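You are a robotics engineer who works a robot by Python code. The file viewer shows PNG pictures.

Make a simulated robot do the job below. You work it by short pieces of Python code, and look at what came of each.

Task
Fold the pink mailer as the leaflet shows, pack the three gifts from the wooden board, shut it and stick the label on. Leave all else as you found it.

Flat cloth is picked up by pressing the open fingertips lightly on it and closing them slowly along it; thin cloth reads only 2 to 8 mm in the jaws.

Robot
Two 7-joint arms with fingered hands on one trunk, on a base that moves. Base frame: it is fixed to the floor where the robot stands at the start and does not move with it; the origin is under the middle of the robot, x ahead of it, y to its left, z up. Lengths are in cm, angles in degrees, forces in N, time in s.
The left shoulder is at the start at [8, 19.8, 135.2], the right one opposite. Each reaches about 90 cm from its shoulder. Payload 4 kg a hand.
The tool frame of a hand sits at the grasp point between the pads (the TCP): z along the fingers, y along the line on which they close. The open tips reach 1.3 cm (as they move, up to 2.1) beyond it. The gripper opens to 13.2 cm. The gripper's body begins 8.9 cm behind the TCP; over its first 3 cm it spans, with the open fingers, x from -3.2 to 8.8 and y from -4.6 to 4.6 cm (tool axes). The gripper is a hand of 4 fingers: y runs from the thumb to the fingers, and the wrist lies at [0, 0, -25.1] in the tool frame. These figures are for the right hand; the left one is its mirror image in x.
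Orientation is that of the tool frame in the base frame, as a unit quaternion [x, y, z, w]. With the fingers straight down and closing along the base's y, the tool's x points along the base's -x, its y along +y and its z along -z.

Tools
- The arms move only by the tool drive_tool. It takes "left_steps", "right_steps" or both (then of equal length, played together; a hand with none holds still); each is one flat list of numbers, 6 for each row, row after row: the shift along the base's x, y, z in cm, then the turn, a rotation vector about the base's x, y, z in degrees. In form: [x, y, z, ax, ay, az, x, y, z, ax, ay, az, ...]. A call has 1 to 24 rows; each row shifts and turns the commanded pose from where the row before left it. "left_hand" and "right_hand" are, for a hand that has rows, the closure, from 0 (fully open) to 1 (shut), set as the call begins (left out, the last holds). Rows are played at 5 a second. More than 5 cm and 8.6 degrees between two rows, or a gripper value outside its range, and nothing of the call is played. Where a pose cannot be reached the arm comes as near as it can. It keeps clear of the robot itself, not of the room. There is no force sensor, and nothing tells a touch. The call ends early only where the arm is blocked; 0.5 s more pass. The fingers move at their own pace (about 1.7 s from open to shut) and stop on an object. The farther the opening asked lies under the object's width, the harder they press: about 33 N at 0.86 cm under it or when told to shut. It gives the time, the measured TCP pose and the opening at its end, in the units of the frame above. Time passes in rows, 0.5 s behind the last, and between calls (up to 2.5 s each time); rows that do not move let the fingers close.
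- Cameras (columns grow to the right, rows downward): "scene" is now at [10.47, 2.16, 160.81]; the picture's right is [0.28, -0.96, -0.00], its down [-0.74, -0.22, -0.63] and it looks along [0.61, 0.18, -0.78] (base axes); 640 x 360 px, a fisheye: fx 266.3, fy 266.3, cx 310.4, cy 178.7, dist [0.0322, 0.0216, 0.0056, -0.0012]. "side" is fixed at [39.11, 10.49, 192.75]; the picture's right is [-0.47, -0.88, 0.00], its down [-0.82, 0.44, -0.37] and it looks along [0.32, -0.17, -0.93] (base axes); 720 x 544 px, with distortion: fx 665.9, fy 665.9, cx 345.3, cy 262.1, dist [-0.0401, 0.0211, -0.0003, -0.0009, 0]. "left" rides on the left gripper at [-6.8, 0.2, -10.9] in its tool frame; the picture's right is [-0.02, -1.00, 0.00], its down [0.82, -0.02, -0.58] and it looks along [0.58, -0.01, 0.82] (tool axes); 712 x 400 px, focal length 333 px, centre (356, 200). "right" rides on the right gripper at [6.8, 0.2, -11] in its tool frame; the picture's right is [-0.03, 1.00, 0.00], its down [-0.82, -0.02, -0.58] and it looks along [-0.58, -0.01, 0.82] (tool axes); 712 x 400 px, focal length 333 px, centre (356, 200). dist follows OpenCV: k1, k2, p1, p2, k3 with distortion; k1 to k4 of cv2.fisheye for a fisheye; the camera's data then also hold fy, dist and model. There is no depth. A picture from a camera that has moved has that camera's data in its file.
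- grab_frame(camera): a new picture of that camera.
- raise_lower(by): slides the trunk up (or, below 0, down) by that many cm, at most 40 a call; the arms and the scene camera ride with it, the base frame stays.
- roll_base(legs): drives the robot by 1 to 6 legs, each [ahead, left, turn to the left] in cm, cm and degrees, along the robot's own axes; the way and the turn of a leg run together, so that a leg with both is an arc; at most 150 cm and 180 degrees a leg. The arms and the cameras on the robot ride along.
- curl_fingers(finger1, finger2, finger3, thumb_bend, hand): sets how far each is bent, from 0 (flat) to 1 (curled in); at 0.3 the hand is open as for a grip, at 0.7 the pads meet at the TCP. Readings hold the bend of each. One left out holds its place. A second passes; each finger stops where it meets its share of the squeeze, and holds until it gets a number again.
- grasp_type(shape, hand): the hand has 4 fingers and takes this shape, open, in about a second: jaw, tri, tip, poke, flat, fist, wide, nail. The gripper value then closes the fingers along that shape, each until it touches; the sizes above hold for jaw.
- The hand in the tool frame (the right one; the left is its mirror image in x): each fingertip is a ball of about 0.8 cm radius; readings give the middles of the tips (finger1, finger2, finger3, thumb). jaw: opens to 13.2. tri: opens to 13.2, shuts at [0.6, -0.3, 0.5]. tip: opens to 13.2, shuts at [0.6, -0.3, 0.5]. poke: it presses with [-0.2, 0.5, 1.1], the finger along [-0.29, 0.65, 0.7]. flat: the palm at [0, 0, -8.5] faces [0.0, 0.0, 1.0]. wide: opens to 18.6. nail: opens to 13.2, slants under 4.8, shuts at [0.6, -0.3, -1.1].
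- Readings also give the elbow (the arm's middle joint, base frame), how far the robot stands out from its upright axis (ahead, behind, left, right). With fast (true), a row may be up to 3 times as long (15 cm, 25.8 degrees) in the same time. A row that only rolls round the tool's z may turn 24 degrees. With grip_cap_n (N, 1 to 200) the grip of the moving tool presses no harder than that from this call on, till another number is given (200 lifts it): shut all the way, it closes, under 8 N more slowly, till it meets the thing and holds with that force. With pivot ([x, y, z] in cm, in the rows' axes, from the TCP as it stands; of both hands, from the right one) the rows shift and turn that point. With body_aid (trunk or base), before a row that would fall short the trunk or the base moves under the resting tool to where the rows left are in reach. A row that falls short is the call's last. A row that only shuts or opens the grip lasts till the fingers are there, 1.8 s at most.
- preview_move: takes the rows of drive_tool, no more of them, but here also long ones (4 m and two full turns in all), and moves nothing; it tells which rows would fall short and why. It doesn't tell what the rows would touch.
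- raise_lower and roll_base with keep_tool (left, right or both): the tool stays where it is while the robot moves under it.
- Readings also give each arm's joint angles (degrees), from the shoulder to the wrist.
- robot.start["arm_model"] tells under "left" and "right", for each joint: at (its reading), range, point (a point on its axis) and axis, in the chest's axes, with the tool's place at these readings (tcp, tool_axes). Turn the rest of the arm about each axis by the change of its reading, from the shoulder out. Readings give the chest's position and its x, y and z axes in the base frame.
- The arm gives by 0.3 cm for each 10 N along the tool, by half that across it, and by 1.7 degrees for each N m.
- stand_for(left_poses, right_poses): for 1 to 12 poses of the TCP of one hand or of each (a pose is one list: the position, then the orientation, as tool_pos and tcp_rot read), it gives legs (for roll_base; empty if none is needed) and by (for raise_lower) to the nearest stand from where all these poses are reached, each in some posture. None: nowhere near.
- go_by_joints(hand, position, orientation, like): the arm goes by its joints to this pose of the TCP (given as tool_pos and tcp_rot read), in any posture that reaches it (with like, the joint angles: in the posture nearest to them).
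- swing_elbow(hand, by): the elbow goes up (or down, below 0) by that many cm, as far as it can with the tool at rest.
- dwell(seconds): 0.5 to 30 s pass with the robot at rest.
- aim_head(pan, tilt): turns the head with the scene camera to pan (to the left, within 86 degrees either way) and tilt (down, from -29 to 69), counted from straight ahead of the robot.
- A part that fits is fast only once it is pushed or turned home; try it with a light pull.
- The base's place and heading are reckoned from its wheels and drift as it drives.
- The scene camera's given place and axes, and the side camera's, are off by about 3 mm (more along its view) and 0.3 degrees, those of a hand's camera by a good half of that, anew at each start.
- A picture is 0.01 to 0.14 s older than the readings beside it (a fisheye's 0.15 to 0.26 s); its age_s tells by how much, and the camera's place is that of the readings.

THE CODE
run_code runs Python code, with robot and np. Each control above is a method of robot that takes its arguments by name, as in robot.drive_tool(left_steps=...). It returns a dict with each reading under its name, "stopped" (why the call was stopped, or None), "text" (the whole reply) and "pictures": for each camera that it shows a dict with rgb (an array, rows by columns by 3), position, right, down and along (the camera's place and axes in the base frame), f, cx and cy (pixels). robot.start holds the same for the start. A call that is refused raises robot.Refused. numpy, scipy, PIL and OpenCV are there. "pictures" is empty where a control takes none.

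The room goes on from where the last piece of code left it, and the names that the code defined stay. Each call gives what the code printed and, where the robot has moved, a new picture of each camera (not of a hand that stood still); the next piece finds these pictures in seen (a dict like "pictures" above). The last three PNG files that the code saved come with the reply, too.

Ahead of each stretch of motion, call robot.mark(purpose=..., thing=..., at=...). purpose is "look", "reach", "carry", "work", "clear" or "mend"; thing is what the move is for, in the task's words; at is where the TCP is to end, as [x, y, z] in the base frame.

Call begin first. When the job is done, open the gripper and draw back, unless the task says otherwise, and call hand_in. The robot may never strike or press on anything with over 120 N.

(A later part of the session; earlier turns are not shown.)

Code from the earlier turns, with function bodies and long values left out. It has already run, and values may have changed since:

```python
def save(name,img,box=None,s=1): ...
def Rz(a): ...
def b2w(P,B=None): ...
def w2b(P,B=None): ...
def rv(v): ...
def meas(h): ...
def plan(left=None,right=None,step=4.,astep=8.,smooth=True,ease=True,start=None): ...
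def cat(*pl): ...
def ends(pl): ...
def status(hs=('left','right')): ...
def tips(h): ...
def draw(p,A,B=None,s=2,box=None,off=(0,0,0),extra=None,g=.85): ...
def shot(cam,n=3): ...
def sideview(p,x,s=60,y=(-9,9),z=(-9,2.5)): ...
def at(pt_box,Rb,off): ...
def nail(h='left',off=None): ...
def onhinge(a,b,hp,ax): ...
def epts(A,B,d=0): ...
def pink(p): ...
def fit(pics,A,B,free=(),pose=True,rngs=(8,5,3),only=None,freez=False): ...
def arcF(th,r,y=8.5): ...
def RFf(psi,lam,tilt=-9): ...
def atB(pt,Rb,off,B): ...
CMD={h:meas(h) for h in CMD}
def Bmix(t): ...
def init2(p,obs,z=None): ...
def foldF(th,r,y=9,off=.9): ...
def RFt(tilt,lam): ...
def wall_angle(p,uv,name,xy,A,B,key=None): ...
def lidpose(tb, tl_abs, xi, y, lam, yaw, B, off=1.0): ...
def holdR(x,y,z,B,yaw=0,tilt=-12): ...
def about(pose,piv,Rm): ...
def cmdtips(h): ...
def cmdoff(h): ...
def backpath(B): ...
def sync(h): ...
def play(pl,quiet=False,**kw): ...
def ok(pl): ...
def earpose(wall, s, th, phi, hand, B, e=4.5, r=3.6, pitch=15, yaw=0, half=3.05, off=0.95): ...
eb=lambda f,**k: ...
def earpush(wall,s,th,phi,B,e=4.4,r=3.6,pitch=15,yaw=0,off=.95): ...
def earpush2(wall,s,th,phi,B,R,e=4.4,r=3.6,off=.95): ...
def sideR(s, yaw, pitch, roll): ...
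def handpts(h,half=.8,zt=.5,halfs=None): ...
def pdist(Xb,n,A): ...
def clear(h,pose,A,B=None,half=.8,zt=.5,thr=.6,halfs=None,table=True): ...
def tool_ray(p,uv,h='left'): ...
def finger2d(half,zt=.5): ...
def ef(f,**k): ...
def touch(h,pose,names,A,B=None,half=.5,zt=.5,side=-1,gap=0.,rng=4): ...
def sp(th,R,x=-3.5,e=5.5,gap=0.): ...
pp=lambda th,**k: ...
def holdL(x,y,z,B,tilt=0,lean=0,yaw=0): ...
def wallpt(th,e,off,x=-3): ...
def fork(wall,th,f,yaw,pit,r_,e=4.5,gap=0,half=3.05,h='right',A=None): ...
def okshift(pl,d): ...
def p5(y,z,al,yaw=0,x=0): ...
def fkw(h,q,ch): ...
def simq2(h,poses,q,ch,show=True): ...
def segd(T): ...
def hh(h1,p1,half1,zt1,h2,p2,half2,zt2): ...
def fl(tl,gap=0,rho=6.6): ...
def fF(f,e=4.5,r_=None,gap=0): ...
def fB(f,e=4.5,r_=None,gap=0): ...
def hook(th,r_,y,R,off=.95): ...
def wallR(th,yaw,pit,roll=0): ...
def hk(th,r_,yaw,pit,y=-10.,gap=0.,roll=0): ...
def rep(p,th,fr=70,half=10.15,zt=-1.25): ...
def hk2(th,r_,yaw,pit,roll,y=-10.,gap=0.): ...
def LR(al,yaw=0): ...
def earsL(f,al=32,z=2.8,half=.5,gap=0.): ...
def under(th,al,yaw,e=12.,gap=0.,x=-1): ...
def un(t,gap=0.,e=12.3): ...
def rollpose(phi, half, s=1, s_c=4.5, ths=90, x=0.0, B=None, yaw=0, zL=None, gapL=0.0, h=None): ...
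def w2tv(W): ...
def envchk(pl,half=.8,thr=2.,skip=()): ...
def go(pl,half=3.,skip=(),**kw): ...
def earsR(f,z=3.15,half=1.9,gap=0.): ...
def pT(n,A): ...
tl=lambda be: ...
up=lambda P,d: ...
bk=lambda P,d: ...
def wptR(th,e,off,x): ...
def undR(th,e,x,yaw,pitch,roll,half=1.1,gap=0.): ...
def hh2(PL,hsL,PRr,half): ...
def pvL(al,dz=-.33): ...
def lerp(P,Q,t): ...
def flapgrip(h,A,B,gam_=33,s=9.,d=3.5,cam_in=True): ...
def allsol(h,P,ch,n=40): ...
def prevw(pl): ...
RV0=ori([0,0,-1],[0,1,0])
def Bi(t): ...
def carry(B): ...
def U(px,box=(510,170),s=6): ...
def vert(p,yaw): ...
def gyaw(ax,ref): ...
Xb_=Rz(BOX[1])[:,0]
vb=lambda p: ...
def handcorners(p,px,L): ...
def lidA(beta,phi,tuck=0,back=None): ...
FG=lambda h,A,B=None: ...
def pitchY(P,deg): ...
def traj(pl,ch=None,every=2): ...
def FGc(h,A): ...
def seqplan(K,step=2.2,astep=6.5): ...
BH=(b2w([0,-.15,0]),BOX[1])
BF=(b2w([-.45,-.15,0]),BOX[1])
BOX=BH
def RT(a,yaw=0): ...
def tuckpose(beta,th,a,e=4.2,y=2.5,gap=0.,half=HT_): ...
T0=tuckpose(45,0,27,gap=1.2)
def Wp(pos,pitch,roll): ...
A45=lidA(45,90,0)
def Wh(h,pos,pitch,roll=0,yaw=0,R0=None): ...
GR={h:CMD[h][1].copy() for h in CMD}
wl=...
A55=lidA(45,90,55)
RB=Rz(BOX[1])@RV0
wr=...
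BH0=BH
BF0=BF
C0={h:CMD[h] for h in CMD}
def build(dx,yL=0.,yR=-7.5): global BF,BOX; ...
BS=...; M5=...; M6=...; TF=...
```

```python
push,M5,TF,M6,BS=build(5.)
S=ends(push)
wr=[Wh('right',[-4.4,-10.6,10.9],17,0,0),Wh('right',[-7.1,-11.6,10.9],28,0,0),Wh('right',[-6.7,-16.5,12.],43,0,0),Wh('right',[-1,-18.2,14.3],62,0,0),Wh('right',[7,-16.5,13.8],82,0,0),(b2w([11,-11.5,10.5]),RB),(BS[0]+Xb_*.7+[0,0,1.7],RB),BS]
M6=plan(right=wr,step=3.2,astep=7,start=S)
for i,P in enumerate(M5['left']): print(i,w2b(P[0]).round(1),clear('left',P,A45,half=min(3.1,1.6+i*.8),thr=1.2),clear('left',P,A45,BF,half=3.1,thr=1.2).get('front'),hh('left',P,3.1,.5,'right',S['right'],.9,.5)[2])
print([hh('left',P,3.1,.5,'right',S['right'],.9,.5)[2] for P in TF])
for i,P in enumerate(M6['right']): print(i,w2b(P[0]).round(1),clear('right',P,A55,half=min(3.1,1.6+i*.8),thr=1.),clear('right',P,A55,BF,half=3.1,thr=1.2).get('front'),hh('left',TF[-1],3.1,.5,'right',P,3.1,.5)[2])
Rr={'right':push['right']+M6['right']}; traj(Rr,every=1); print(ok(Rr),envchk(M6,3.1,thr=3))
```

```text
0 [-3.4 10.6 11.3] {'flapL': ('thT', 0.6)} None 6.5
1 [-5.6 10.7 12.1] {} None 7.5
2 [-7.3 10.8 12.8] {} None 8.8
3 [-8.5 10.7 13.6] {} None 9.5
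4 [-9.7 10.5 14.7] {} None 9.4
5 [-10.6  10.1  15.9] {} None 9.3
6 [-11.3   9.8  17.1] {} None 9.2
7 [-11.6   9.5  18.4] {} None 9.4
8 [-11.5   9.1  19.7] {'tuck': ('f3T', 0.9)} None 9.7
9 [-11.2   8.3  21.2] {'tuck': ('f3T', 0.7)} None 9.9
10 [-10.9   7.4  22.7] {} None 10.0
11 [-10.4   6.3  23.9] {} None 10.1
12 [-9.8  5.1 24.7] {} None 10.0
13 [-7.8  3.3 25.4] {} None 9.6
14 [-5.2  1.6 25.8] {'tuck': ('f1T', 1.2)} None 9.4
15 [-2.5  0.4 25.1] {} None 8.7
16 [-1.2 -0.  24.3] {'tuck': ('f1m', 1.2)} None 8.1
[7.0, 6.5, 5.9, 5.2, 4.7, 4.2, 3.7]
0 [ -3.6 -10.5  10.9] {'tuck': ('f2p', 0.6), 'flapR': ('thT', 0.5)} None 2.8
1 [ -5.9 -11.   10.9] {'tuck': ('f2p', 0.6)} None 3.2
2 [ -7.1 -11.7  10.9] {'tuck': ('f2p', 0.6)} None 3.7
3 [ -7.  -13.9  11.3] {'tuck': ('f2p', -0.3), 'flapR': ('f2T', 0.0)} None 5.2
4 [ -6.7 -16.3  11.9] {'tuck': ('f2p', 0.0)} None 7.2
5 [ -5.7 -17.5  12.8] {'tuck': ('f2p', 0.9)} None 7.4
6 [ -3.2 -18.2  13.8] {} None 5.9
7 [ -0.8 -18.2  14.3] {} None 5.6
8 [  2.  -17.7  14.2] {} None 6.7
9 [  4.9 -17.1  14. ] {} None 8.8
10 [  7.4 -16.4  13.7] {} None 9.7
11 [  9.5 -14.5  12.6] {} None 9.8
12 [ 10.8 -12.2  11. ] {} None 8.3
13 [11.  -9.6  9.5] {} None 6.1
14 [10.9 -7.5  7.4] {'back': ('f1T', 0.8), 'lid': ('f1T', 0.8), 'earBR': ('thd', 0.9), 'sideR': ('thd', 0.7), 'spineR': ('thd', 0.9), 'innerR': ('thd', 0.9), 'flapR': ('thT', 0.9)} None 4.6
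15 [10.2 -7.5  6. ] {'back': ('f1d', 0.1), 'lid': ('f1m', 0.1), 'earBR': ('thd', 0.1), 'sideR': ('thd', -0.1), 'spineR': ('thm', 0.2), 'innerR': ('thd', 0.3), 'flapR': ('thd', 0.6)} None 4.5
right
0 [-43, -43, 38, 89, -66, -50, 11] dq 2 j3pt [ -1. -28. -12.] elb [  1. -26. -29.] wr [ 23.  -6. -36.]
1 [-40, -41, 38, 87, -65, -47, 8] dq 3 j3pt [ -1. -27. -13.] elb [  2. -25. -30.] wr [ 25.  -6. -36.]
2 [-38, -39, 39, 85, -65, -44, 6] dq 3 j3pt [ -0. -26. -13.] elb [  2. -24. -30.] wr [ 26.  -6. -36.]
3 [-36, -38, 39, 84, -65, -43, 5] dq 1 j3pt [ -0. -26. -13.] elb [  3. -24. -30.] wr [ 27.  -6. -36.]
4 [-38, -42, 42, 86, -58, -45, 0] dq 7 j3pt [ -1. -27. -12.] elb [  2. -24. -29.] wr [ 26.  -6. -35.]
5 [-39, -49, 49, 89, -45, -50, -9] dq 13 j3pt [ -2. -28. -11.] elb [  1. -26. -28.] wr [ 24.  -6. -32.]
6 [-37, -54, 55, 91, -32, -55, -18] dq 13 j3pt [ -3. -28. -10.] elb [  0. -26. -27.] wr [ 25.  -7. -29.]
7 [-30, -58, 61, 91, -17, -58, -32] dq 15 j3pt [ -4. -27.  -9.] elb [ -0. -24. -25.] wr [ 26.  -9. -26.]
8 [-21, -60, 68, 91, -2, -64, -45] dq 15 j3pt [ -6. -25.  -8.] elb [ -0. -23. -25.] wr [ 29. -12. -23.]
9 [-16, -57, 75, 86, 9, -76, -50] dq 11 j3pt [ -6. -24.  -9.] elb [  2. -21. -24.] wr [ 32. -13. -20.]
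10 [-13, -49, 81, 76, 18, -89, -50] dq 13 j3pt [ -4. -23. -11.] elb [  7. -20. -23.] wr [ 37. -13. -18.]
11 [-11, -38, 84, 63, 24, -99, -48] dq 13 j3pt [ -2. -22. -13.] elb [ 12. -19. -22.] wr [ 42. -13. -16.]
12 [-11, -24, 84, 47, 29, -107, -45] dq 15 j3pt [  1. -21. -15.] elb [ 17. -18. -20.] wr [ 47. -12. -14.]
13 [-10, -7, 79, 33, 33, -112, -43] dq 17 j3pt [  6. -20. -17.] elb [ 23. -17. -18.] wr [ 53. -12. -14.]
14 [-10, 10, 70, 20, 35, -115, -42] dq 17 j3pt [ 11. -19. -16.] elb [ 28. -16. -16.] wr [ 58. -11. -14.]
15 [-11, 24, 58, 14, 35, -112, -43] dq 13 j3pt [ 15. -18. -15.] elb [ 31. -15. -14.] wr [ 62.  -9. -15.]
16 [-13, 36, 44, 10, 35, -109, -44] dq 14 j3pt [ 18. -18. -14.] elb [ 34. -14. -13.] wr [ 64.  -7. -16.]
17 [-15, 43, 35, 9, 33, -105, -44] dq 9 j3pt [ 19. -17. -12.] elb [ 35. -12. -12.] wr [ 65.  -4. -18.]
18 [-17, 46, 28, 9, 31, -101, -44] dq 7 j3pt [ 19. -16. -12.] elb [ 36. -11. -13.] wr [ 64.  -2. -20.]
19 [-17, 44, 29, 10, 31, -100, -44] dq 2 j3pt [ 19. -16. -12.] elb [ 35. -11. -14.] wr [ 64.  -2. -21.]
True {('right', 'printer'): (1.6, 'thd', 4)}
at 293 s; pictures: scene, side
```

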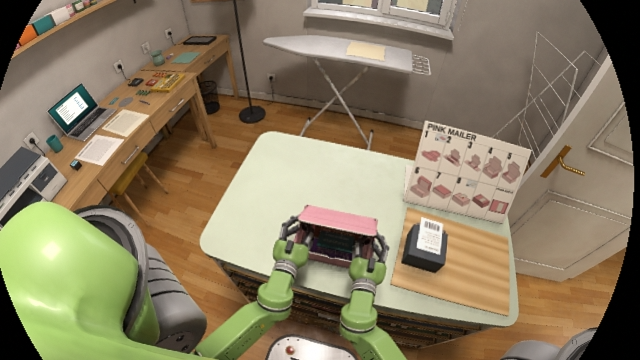

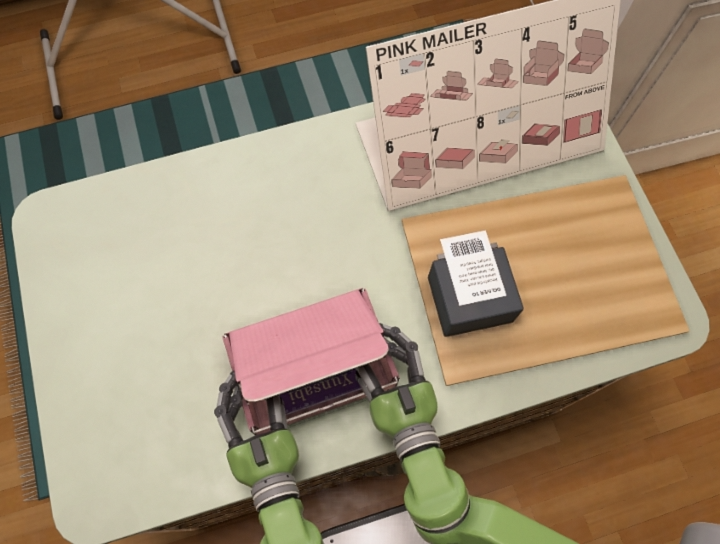

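```python
robot.mark(purpose='carry',thing='the mailer, a little farther from the body',at=S['right'][0].round(1).tolist())
r=go(push,half=1)
robot.mark(purpose='reach',thing="lid's tuck flap of the mailer",at=M5['left'][-1][0].round(1).tolist())
r=go({'left':[CMD['left']]*2+M5['left']},half=3.1,left_hand=.65)
status(['right'])
ps=shot('side',4); pr=shot('right',2); pl_=shot('left',2); A=lidA(45,93)
save('a.png',draw(ps,A,BOX,s=3,box=(140,220,440,450)))
save('b.png',draw(pr,A,BOX,s=1.5))
save('c.png',draw(pl_,A,BOX,s=1.5))
```

```text
left box [-2.   10.43 11.09] err [ 0.03 -0.12  0.16] [ 0.3 -0.3 -0.2] w 0.01 q [-18, -39, 27, 97, -65, -25, -7] elb [16.0, 32.0, 108.0]
right box [ -2.16 -10.29  10.92] err [-0.13 -0.03 -0.01] [-0.3 -0.2  0.3] w 0.0 q [-37, -38, 38, 84, -67, -42, 6] elb [12.0, -15.0, 109.0]
left box [-1.49  0.04 24.1 ] err [-0.27  0.04 -0.16] [-0.   0.1 -0.3] w 4.6 q [-26, -27, 86, 66, 32, -125, -114] elb [32.0, 22.0, 118.0]
right box [ -2.05 -10.28  11.07] err [-0.02 -0.03  0.14] [-0.2  0.1  0.2] w 0.0 q [-37, -39, 40, 83, -66, -42, 6] elb [12.0, -15.0, 109.0]
at 300 s; pictures: scene, right, left, side, a.png, b.png, c.png
```

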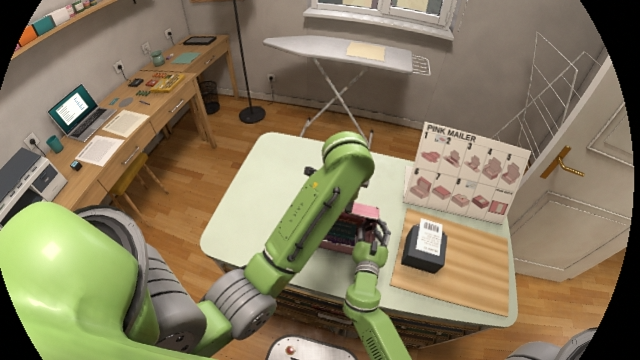

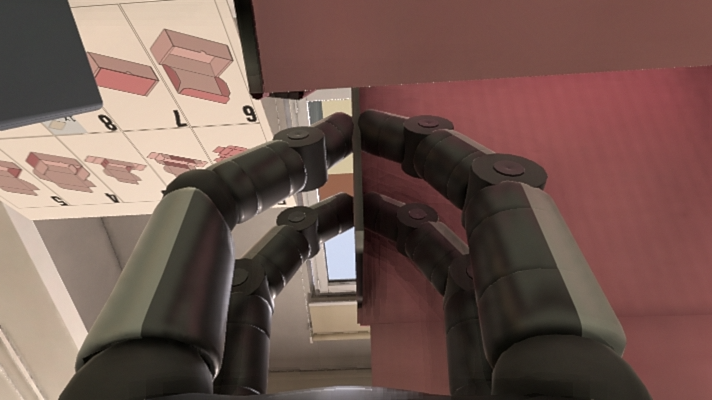

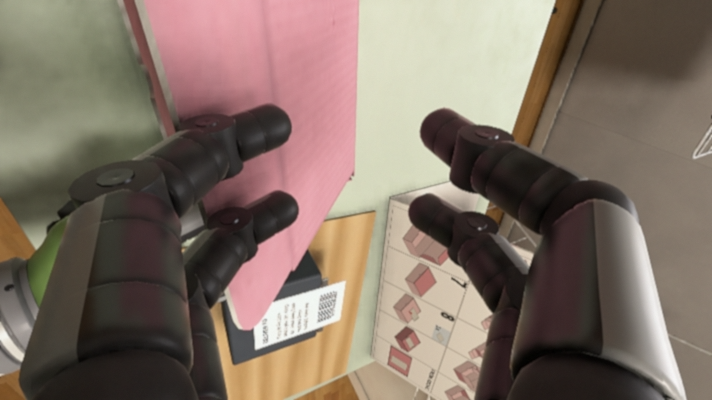

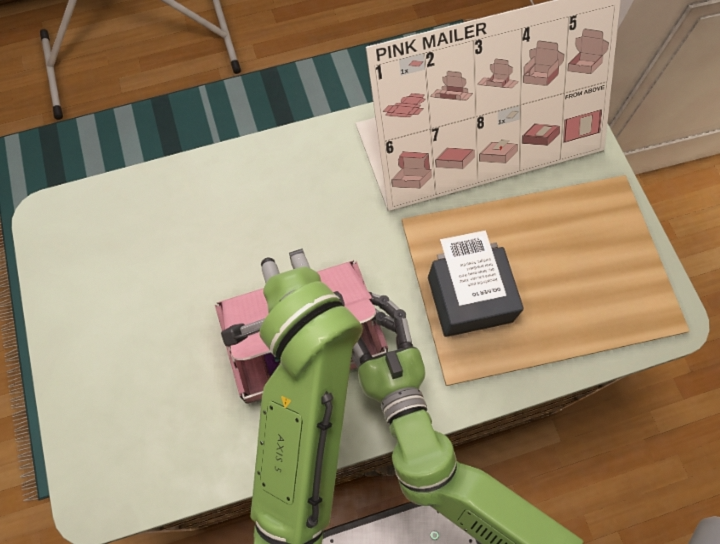

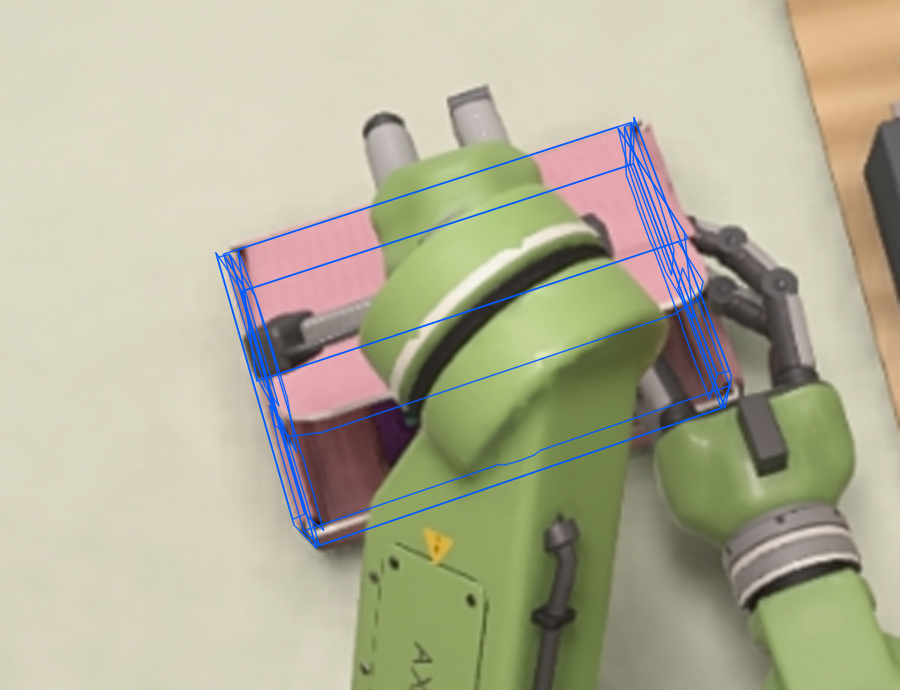

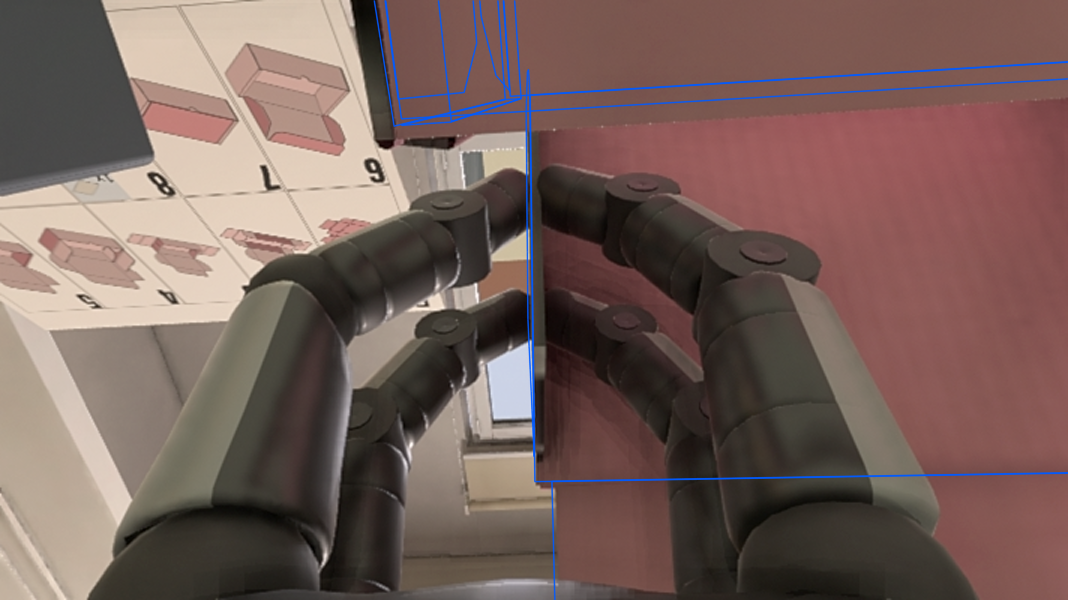

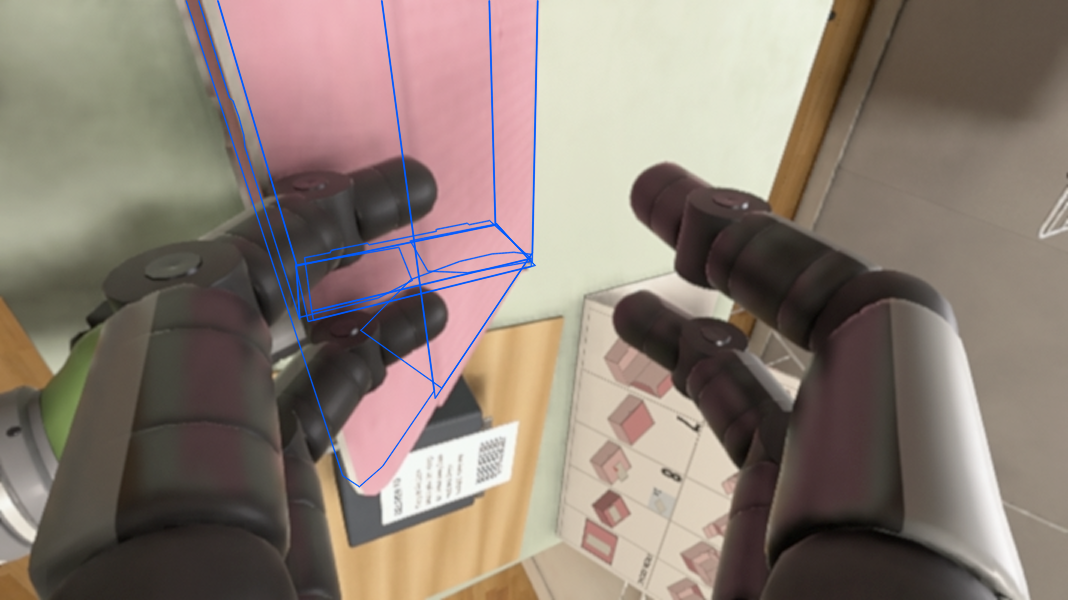

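```python
plLab=shot('left',5)
TF=[tuckpose(46,th,27,y=0.) for th in(2,9,17,26,36,46,54)]
robot.mark(purpose='work',thing="lid's tuck flap of the mailer",at=TF[-1][0].round(1).tolist())
r=go({'left':TF},half=3.1)
status(['right']); print(w2b(tips('left')).round(2))
ps=shot('side',4); pr=shot('right',2); pl_=shot('left',2); A=lidA(46,93,54)
save('a.png',draw(ps,A,BOX,s=3,box=(140,220,440,450)))
save('b.png',draw(pr,A,BOX,s=1.5))
save('c.png',draw(pl_,A,BOX,s=1.5))
```

```text
left box [-4.45 -0.12 20.14] err [ 0.04 -0.12  0.5 ] [-0.1  0.  -0.2] w 4.56 q [-28, -35, 82, 74, 27, -119, -114] elb [29.0, 24.0, 116.0]
right box [ -2.1  -10.46  10.89] err [-0.07 -0.21 -0.04] [-0.3 -0.5  0.2] w 0.0 q [-37, -39, 39, 83, -68, -42, 8] elb [12.0, -15.0, 109.0]
[[-6.83  1.65 18.49]
 [-6.75 -1.96 18.46]
 [-1.42 -1.91 21.12]
 [-1.46  1.7  21.05]]
at 302 s; pictures: scene, left, side, a.png, b.png, c.png
```

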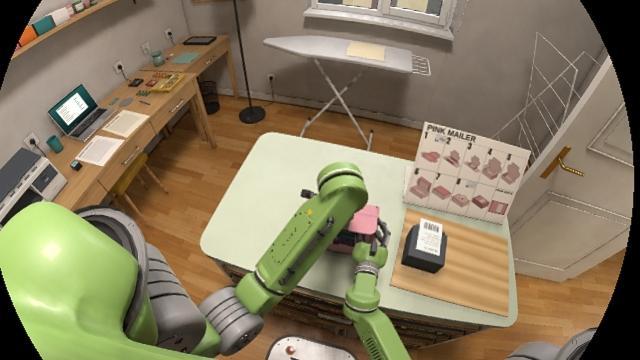

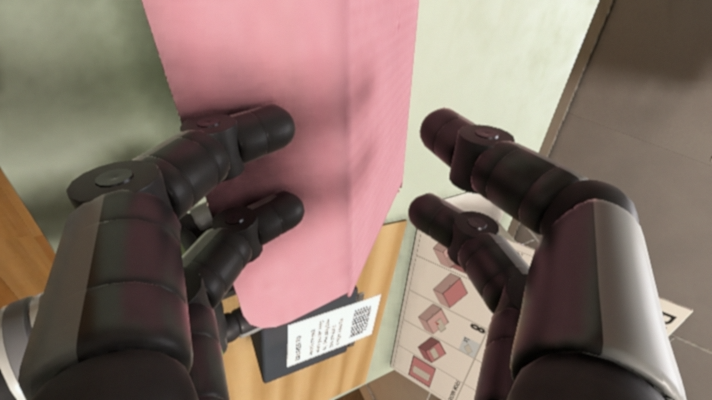

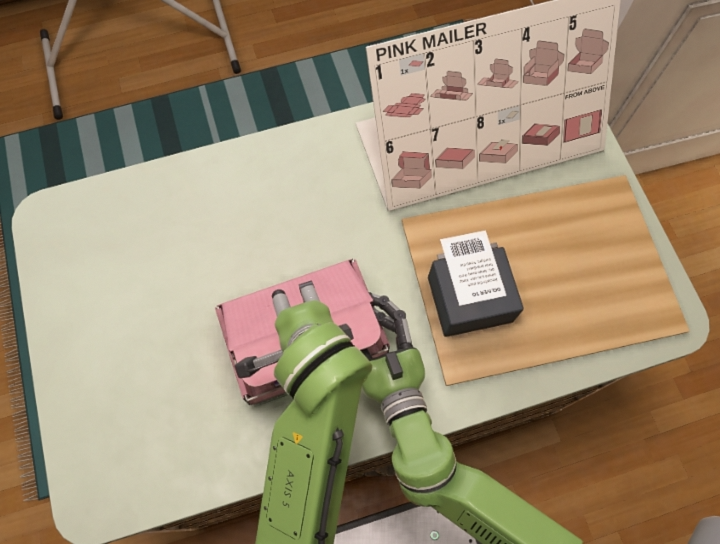

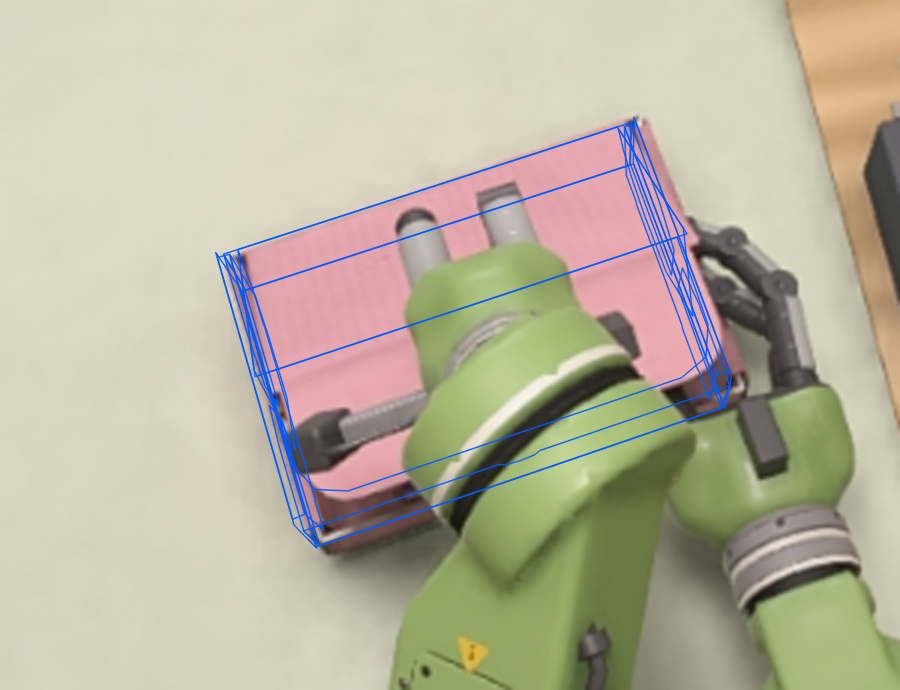

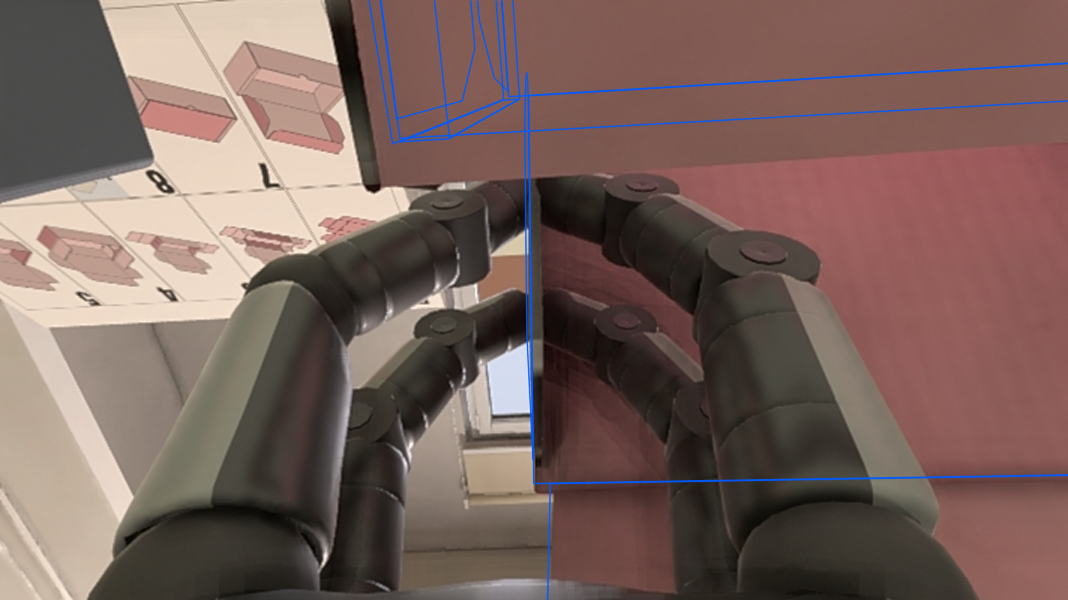

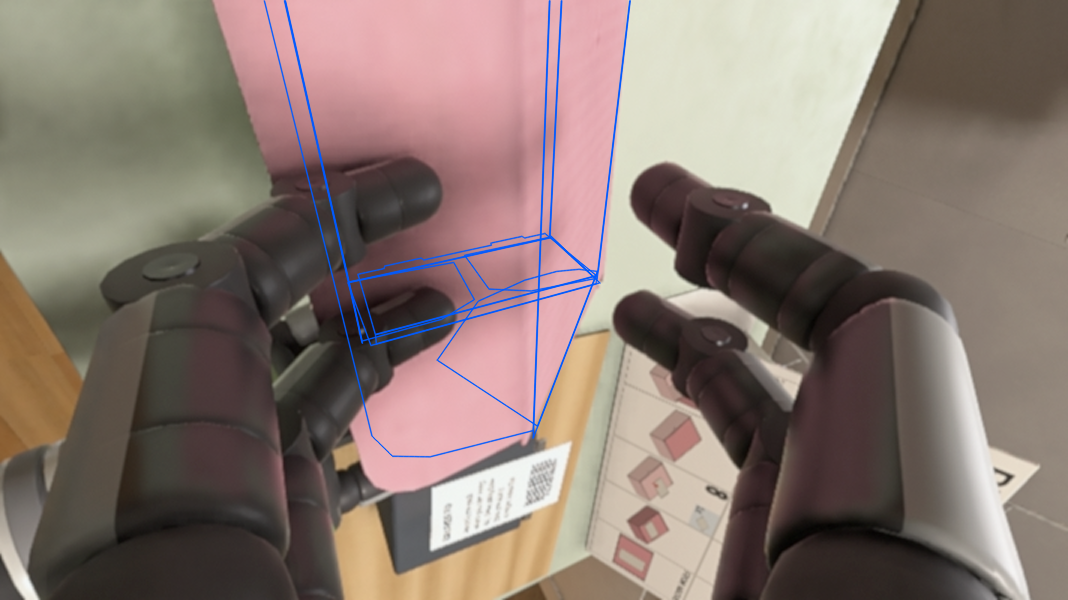

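```python
A0_=lidA(44,93,40)
A1,B1=fit([ps,pl_],A0_,(b2w([0,-.1,0]),BOX[1]+.015),free=['lid','tuck'],rngs=(7,5,3),only=['lid','tuck'])
print(180-A1['back']-A1['lid'],w2b(B1[0]).round(2),np.degrees(B1[1]-BOX[1]))
save('a.png',draw(ps,A1,B1,s=4,box=(195,240,405,420)))
save('c.png',draw(pl_,A1,B1,s=1.5))
print(clear('left',meas('left'),A1,B1,half=3.1,thr=2),clear('right',meas('right'),A1,B1,half=.7,thr=2.5).get('tuck'))
```

```text
fit n [3, 12] med 0.06 dpose [-0.62 -0.44  0.  ] 0.56 {'lid': np.float64(43.7), 'tuck': np.float64(40.0)}
45.31257656462531 [-0.61 -0.55  0.  ] 1.4229365808291816
{'tuck': ('f2T', -0.3)} ('block', 1.4)
at 302 s; pictures: a.png, c.png
```

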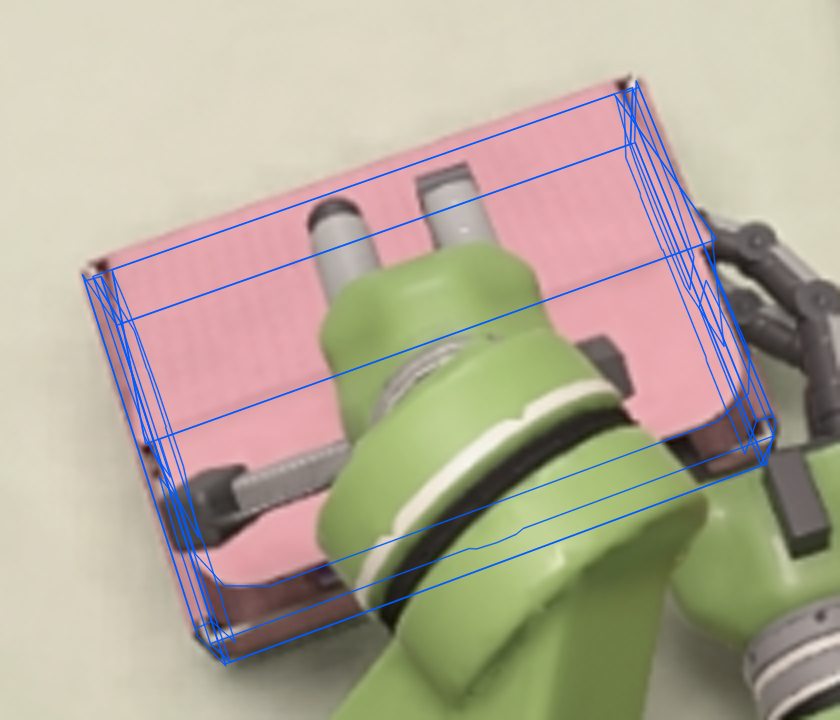

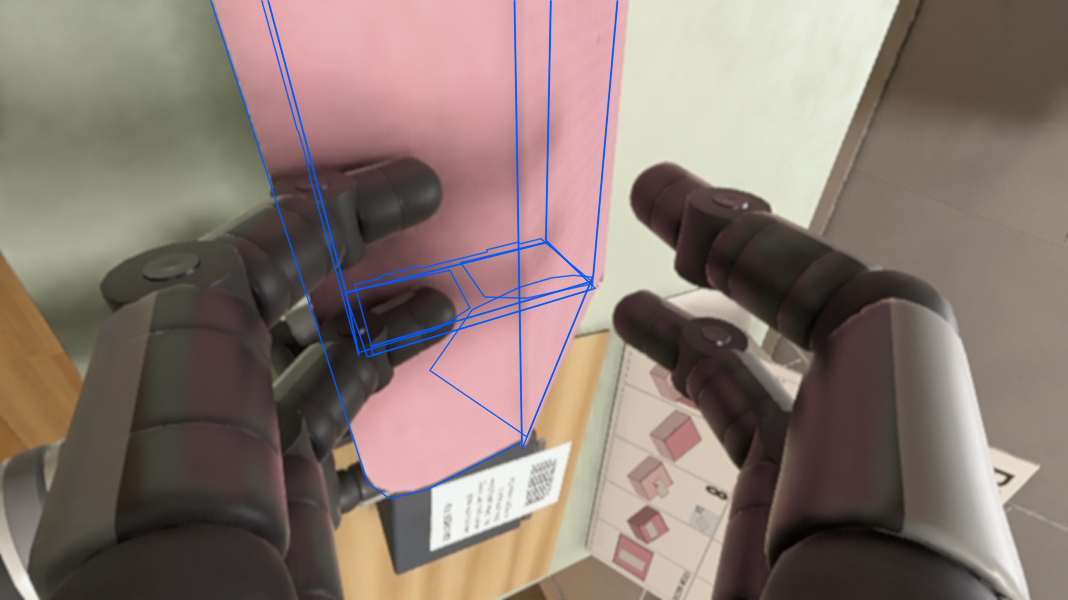

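```python
P0=CMD['left']; d=Rz(BOX[1])@np.array([-.1,0,-1.3])
r=go({'left':[(P0[0]+d*t,P0[1]) for t in(.4,.8,1.)]},half=3.1)
status(['right']); print(w2b(tips('left')).round(2))
ps=shot('side',4); pr=shot('right',2); pl_=shot('left',2)
A1,B1=fit([ps,pl_],lidA(44,93,55),B1,free=['lid','tuck'],rngs=(7,5,3),only=['lid','tuck'])
print(180-A1['back']-A1['lid'],w2b(B1[0]).round(2),np.degrees(B1[1]-BOX[1]))
save('a.png',draw(ps,A1,B1,s=4,box=(195,240,405,420)))
save('b.png',draw(pr,A1,B1,s=1.5))
save('c.png',draw(pl_,A1,B1,s=1.5))
```

```text
left box [-4.61  0.   18.95] err [-0.02  0.    0.61] [-0.2  0.1 -0.2] w 4.69 q [-28, -36, 80, 74, 26, -117, -115] elb [29.0, 24.0, 115.0]
right box [ -2.07 -10.48  10.93] err [-0.04 -0.22  0.  ] [-0.4 -0.8  0.3] w 0.0 q [-37, -38, 39, 83, -69, -42, 8] elb [12.0, -15.0, 109.0]
[[-7.26  1.81 17.01]
 [-7.18 -1.82 17.04]
 [-1.58 -1.8  19.93]
 [-1.62  1.81 19.86]]
fit n [2, 10] med 0.05 dpose [ 0.   -0.03  0.  ] 0.25 {'lid': np.float64(44.5), 'tuck': np.float64(61.6)}
44.512544582944024 [-0.6  -0.57  0.  ] 1.6745872103922985
at 303 s; pictures: scene, left, side, a.png, b.png, c.png
```

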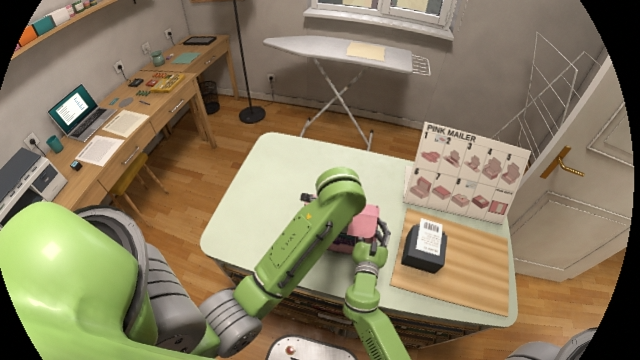

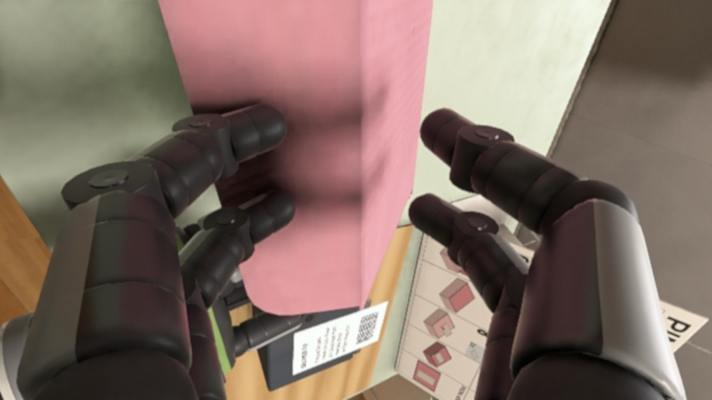

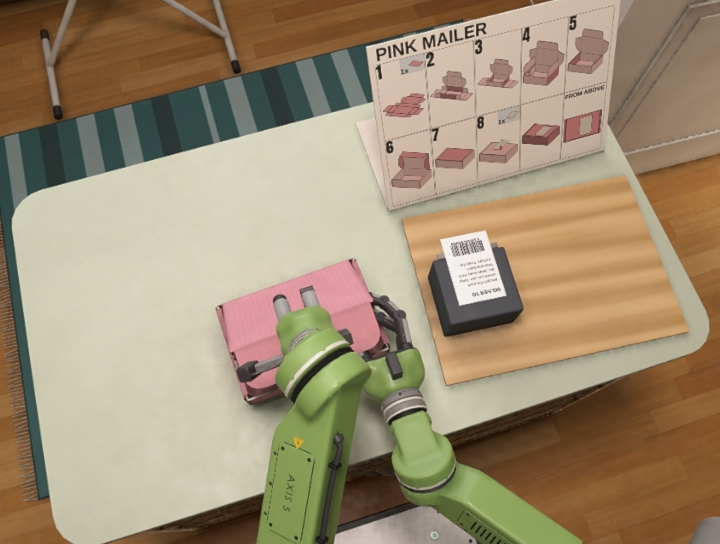

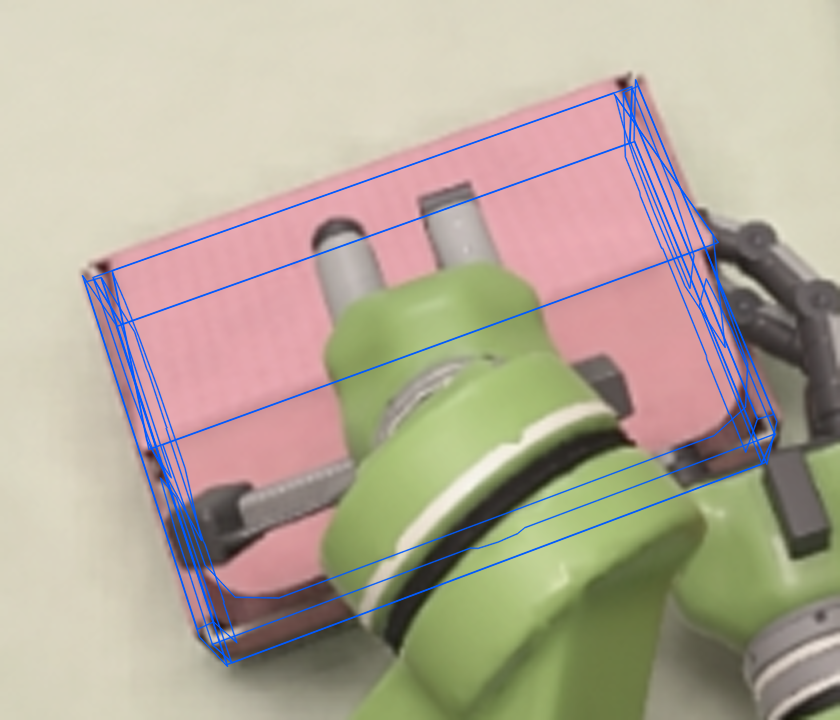

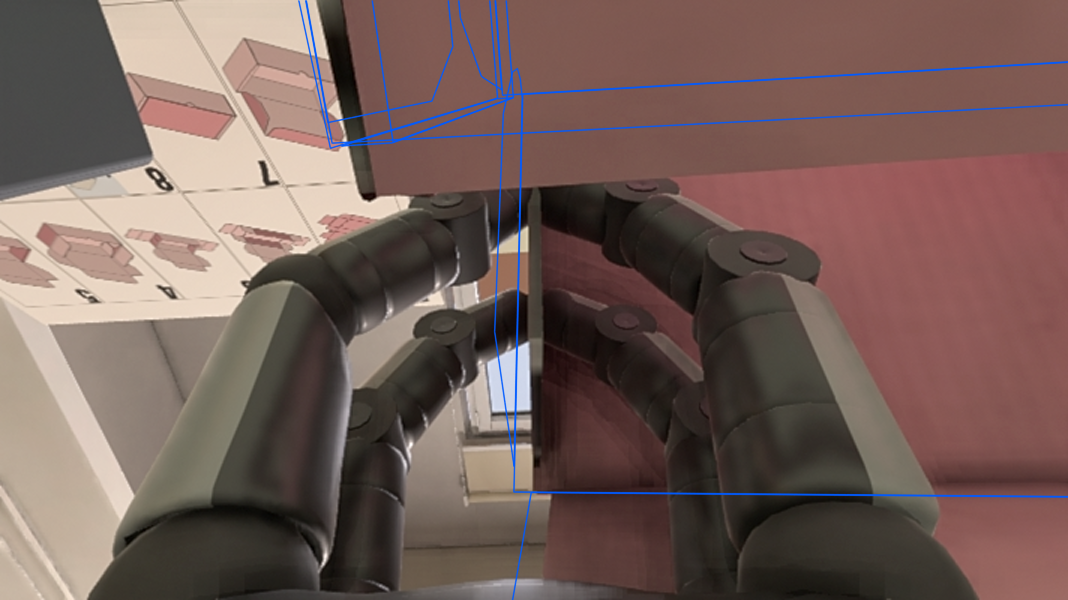

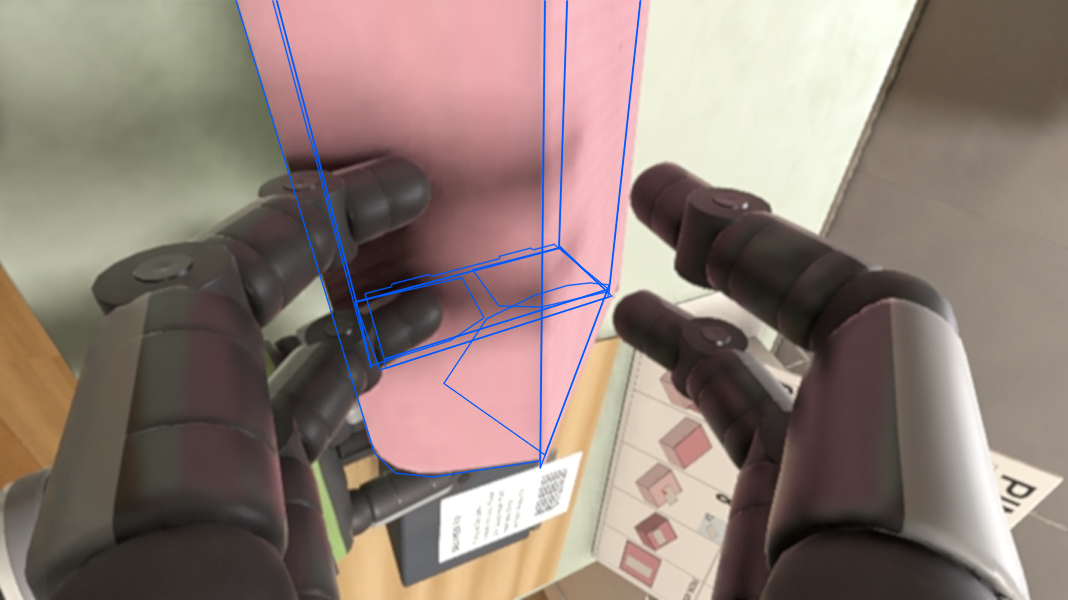

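```python
BOXp=BOX; BOX=(b2w([-.05,-.35,0]),BOX[1]+np.radians(1.2)); Xb_,Yb=Rz(BOX[1])[:,0],Rz(BOX[1])[:,1]; RB=Rz(BOX[1])@RV0
BF=(b2w([-.45,0,0]),BOX[1])
Ac=lidA(42.5,90,57); print(clear('left',meas('left'),Ac,half=3.1,thr=2),w2b(CMD['right'][0]))
BS=atB([8.55,-7,5.3],RV0,[1.8,0,.5],BOX)
wr=[Wh('right',[-4.6,-10.3,10.5],14,0,0),Wh('right',[-8,-11.2,10.4],22,0,0),Wh('right',[-8,-16.3,11.],35,0,0),Wh('right',[-2,-18.2,14],58,0,0),Wh('right',[7,-16.5,13.8],81,0,0),(b2w([11.2,-11.5,10.5]),RB),(BS[0]+Xb_*.8+[0,0,1.7],RB),BS]
M6=plan(right=wr,step=3.2,astep=7)
for i,P in enumerate(M6['right']): print(i,w2b(P[0]).round(1),clear('right',P,Ac,half=min(2.6,1.6+i*.8),thr=1.),clear('right',P,Ac,BF,half=2.6,thr=1.2).get('front'),hh('left',CMD['left'],3.1,.5,'right',P,2.6,.5)[2])
traj(M6,every=2); print(ok(M6),envchk(M6,2.6,thr=3))
```

```text
{'tuck': ('f1T', 0.2)} [-2.18127632 -9.8590531  10.92565091]
0 [ -3.6 -10.1  10.6] {'tuck': ('f2p', 0.2), 'sideR': ('thT', 0.7), 'spineR': ('thT', 0.7), 'innerR': ('thT', 0.8), 'flapR': ('thT', 0.2)} None 2.7
1 [ -6.6 -10.7  10.4] {'tuck': ('f2p', 0.6)} None 3.7
2 [ -8.1 -11.8  10.4] {'front': ('f1T', 0.8), 'tuck': ('f2m', 0.7)} ('f1T', 0.8) 4.5
3 [ -8.1 -14.7  10.7] {'tuck': ('f2m', 0.5)} ('f1T', 1.2) 6.8
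4 [ -7.8 -16.7  11.2] {'tuck': ('f2p', 0.9)} None 8.4
5 [ -6.4 -17.6  12.2] {} None 9.0
6 [ -4.3 -18.1  13.4] {} None 6.7
7 [ -2.2 -18.2  14. ] {} None 5.5
8 [  0.3 -17.9  14. ] {'lid': ('f1p', 0.7), 'flapR': ('f1p', 0.8)} None 5.6
9 [  3.1 -17.4  13.9] {} None 7.2
10 [  5.8 -16.8  13.9] {} None 9.3
11 [  8.2 -15.9  13.5] {} None 10.1
12 [ 10.1 -14.   12.2] {} None 9.7
13 [ 11.2 -11.6  10.6] {} None 8.4
14 [11.2 -8.9  9.2] {} None 6.0
15 [11.1 -7.   7.1] {'back': ('f1d', 0.9), 'lid': ('f1d', 0.9)} None 4.5
16 [10.4 -7.   5.8] {'back': ('thm', 0.1), 'lid': ('f1m', 0.2), 'earBR': ('thm', 0.2), 'sideR': ('thm', 0.1), 'spineR': ('thm', 0.3), 'innerR': ('thm', 0.3), 'flapR': ('thm', 0.4)} None 4.3
right
0 [-38, -41, 41, 84, -65, -44, 7] dq 4 j3pt [ -1. -27. -13.] elb [  2. -24. -29.] wr [ 25.  -6. -36.]
2 [-39, -55, 51, 91, -43, -51, -9] dq 13 j3pt [ -3. -28. -10.] elb [ -1. -27. -27.] wr [ 23.  -8. -32.]
4 [-22, -64, 66, 91, -11, -52, -43] dq 16 j3pt [ -6. -25.  -7.] elb [ -2. -24. -24.] wr [ 26. -13. -26.]
6 [-14, -57, 81, 79, 11, -76, -53] dq 13 j3pt [ -6. -23.  -9.] elb [  4. -21. -23.] wr [ 34. -14. -20.]
8 [-11, -35, 88, 54, 23, -97, -49] dq 14 j3pt [ -2. -22. -14.] elb [ 14. -19. -21.] wr [ 43. -13. -16.]
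10 [-11, -2, 79, 26, 31, -109, -45] dq 17 j3pt [  7. -20. -17.] elb [ 24. -17. -17.] wr [ 54. -11. -14.]
12 [-12, 27, 56, 10, 33, -109, -45] dq 13 j3pt [ 15. -18. -15.] elb [ 32. -15. -13.] wr [ 62.  -9. -15.]
14 [-16, 45, 33, 7, 32, -102, -46] dq 7 j3pt [ 19. -17. -12.] elb [ 36. -12. -12.] wr [ 65.  -4. -18.]
16 [-18, 45, 27, 8, 29, -97, -46] dq 3 j3pt [ 19. -16. -12.] elb [ 36. -11. -13.] wr [ 64.  -2. -22.]
True {('right', 'printer'): (0.7, 'thd', 4)}
at 303 s; pictures: scene, side
```

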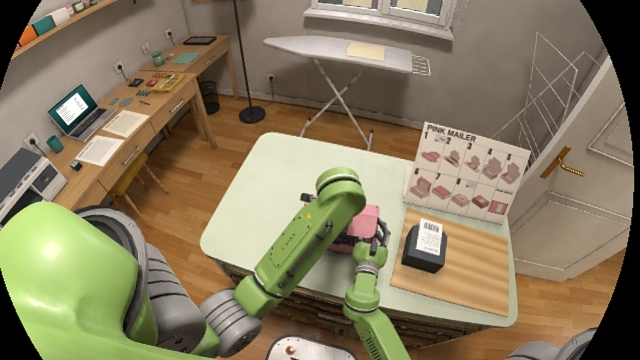

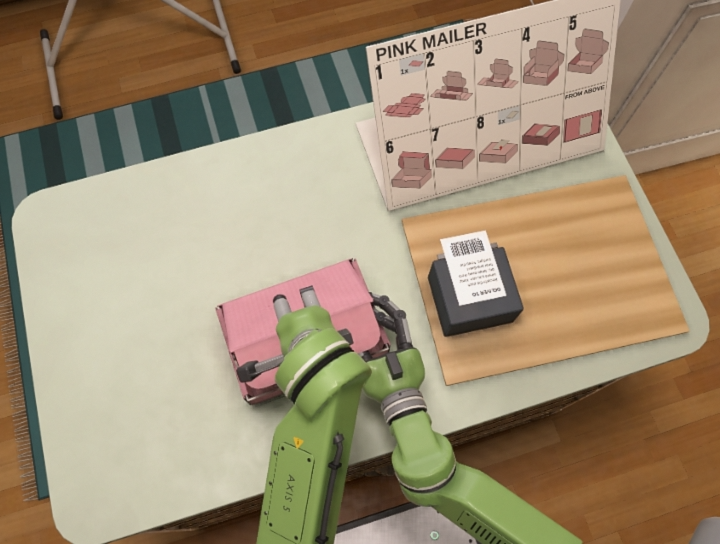

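```python
wr=[Wh('right',[-4.6,-10.3,10.5],14,0,0),Wh('right',[-8,-11.2,10.5],22,0,0),Wh('right',[-8,-15.9,11.3],35,0,0),Wh('right',[-2,-18.2,14.2],58,0,0),Wh('right',[7,-16.5,13.8],81,0,0),(b2w([11.2,-11.5,10.5]),RB),(b2w([11.4,-7.8,8.6]),RB)]
M6=plan(right=wr,step=3.2,astep=7); print(envchk(M6,2.4,thr=3))
robot.mark(purpose='reach',thing='back wall of the mailer, to steady it',at=BS[0].round(1).tolist())
r=go({'right':[CMD['right']]*2+M6['right']},half=2.4,right_hand=.83)
status(['left']); print(w2b(tips('left')).round(2))
ps=shot('side',4); pr=shot('right',2); pl_=shot('left',2)
Ac=lidA(41,90,52)
save('a.png',draw(ps,Ac,BOX,s=4,box=(195,240,405,420)))
save('b.png',draw(pr,Ac,BOX,s=1.5))
save('c.png',draw(pl_,Ac,BOX,s=1.5))
```

```text
{('right', 'printer'): (1.3, 'thd', 4)}
right box [11.13 -7.72  8.75] err [-0.27  0.08  0.15] [-0.1  0.1  0.2] w 3.3 q [-17, 44, 32, 12, 33, -105, -43] elb [47.0, -9.0, 125.0]
left box [-4.58  0.56 18.34] err [-0.05  0.12 -0.  ] [-0.1  0.1 -0.1] w 4.62 q [-28, -36, 80, 75, 26, -116, -115] elb [28.0, 24.0, 115.0]
[[-7.07  2.43 16.54]
 [-7.15 -1.24 16.56]
 [-1.58 -1.29 19.31]
 [-1.55  2.32 19.25]]
at 309 s; pictures: scene, right, left, side, a.png, b.png, c.png
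```

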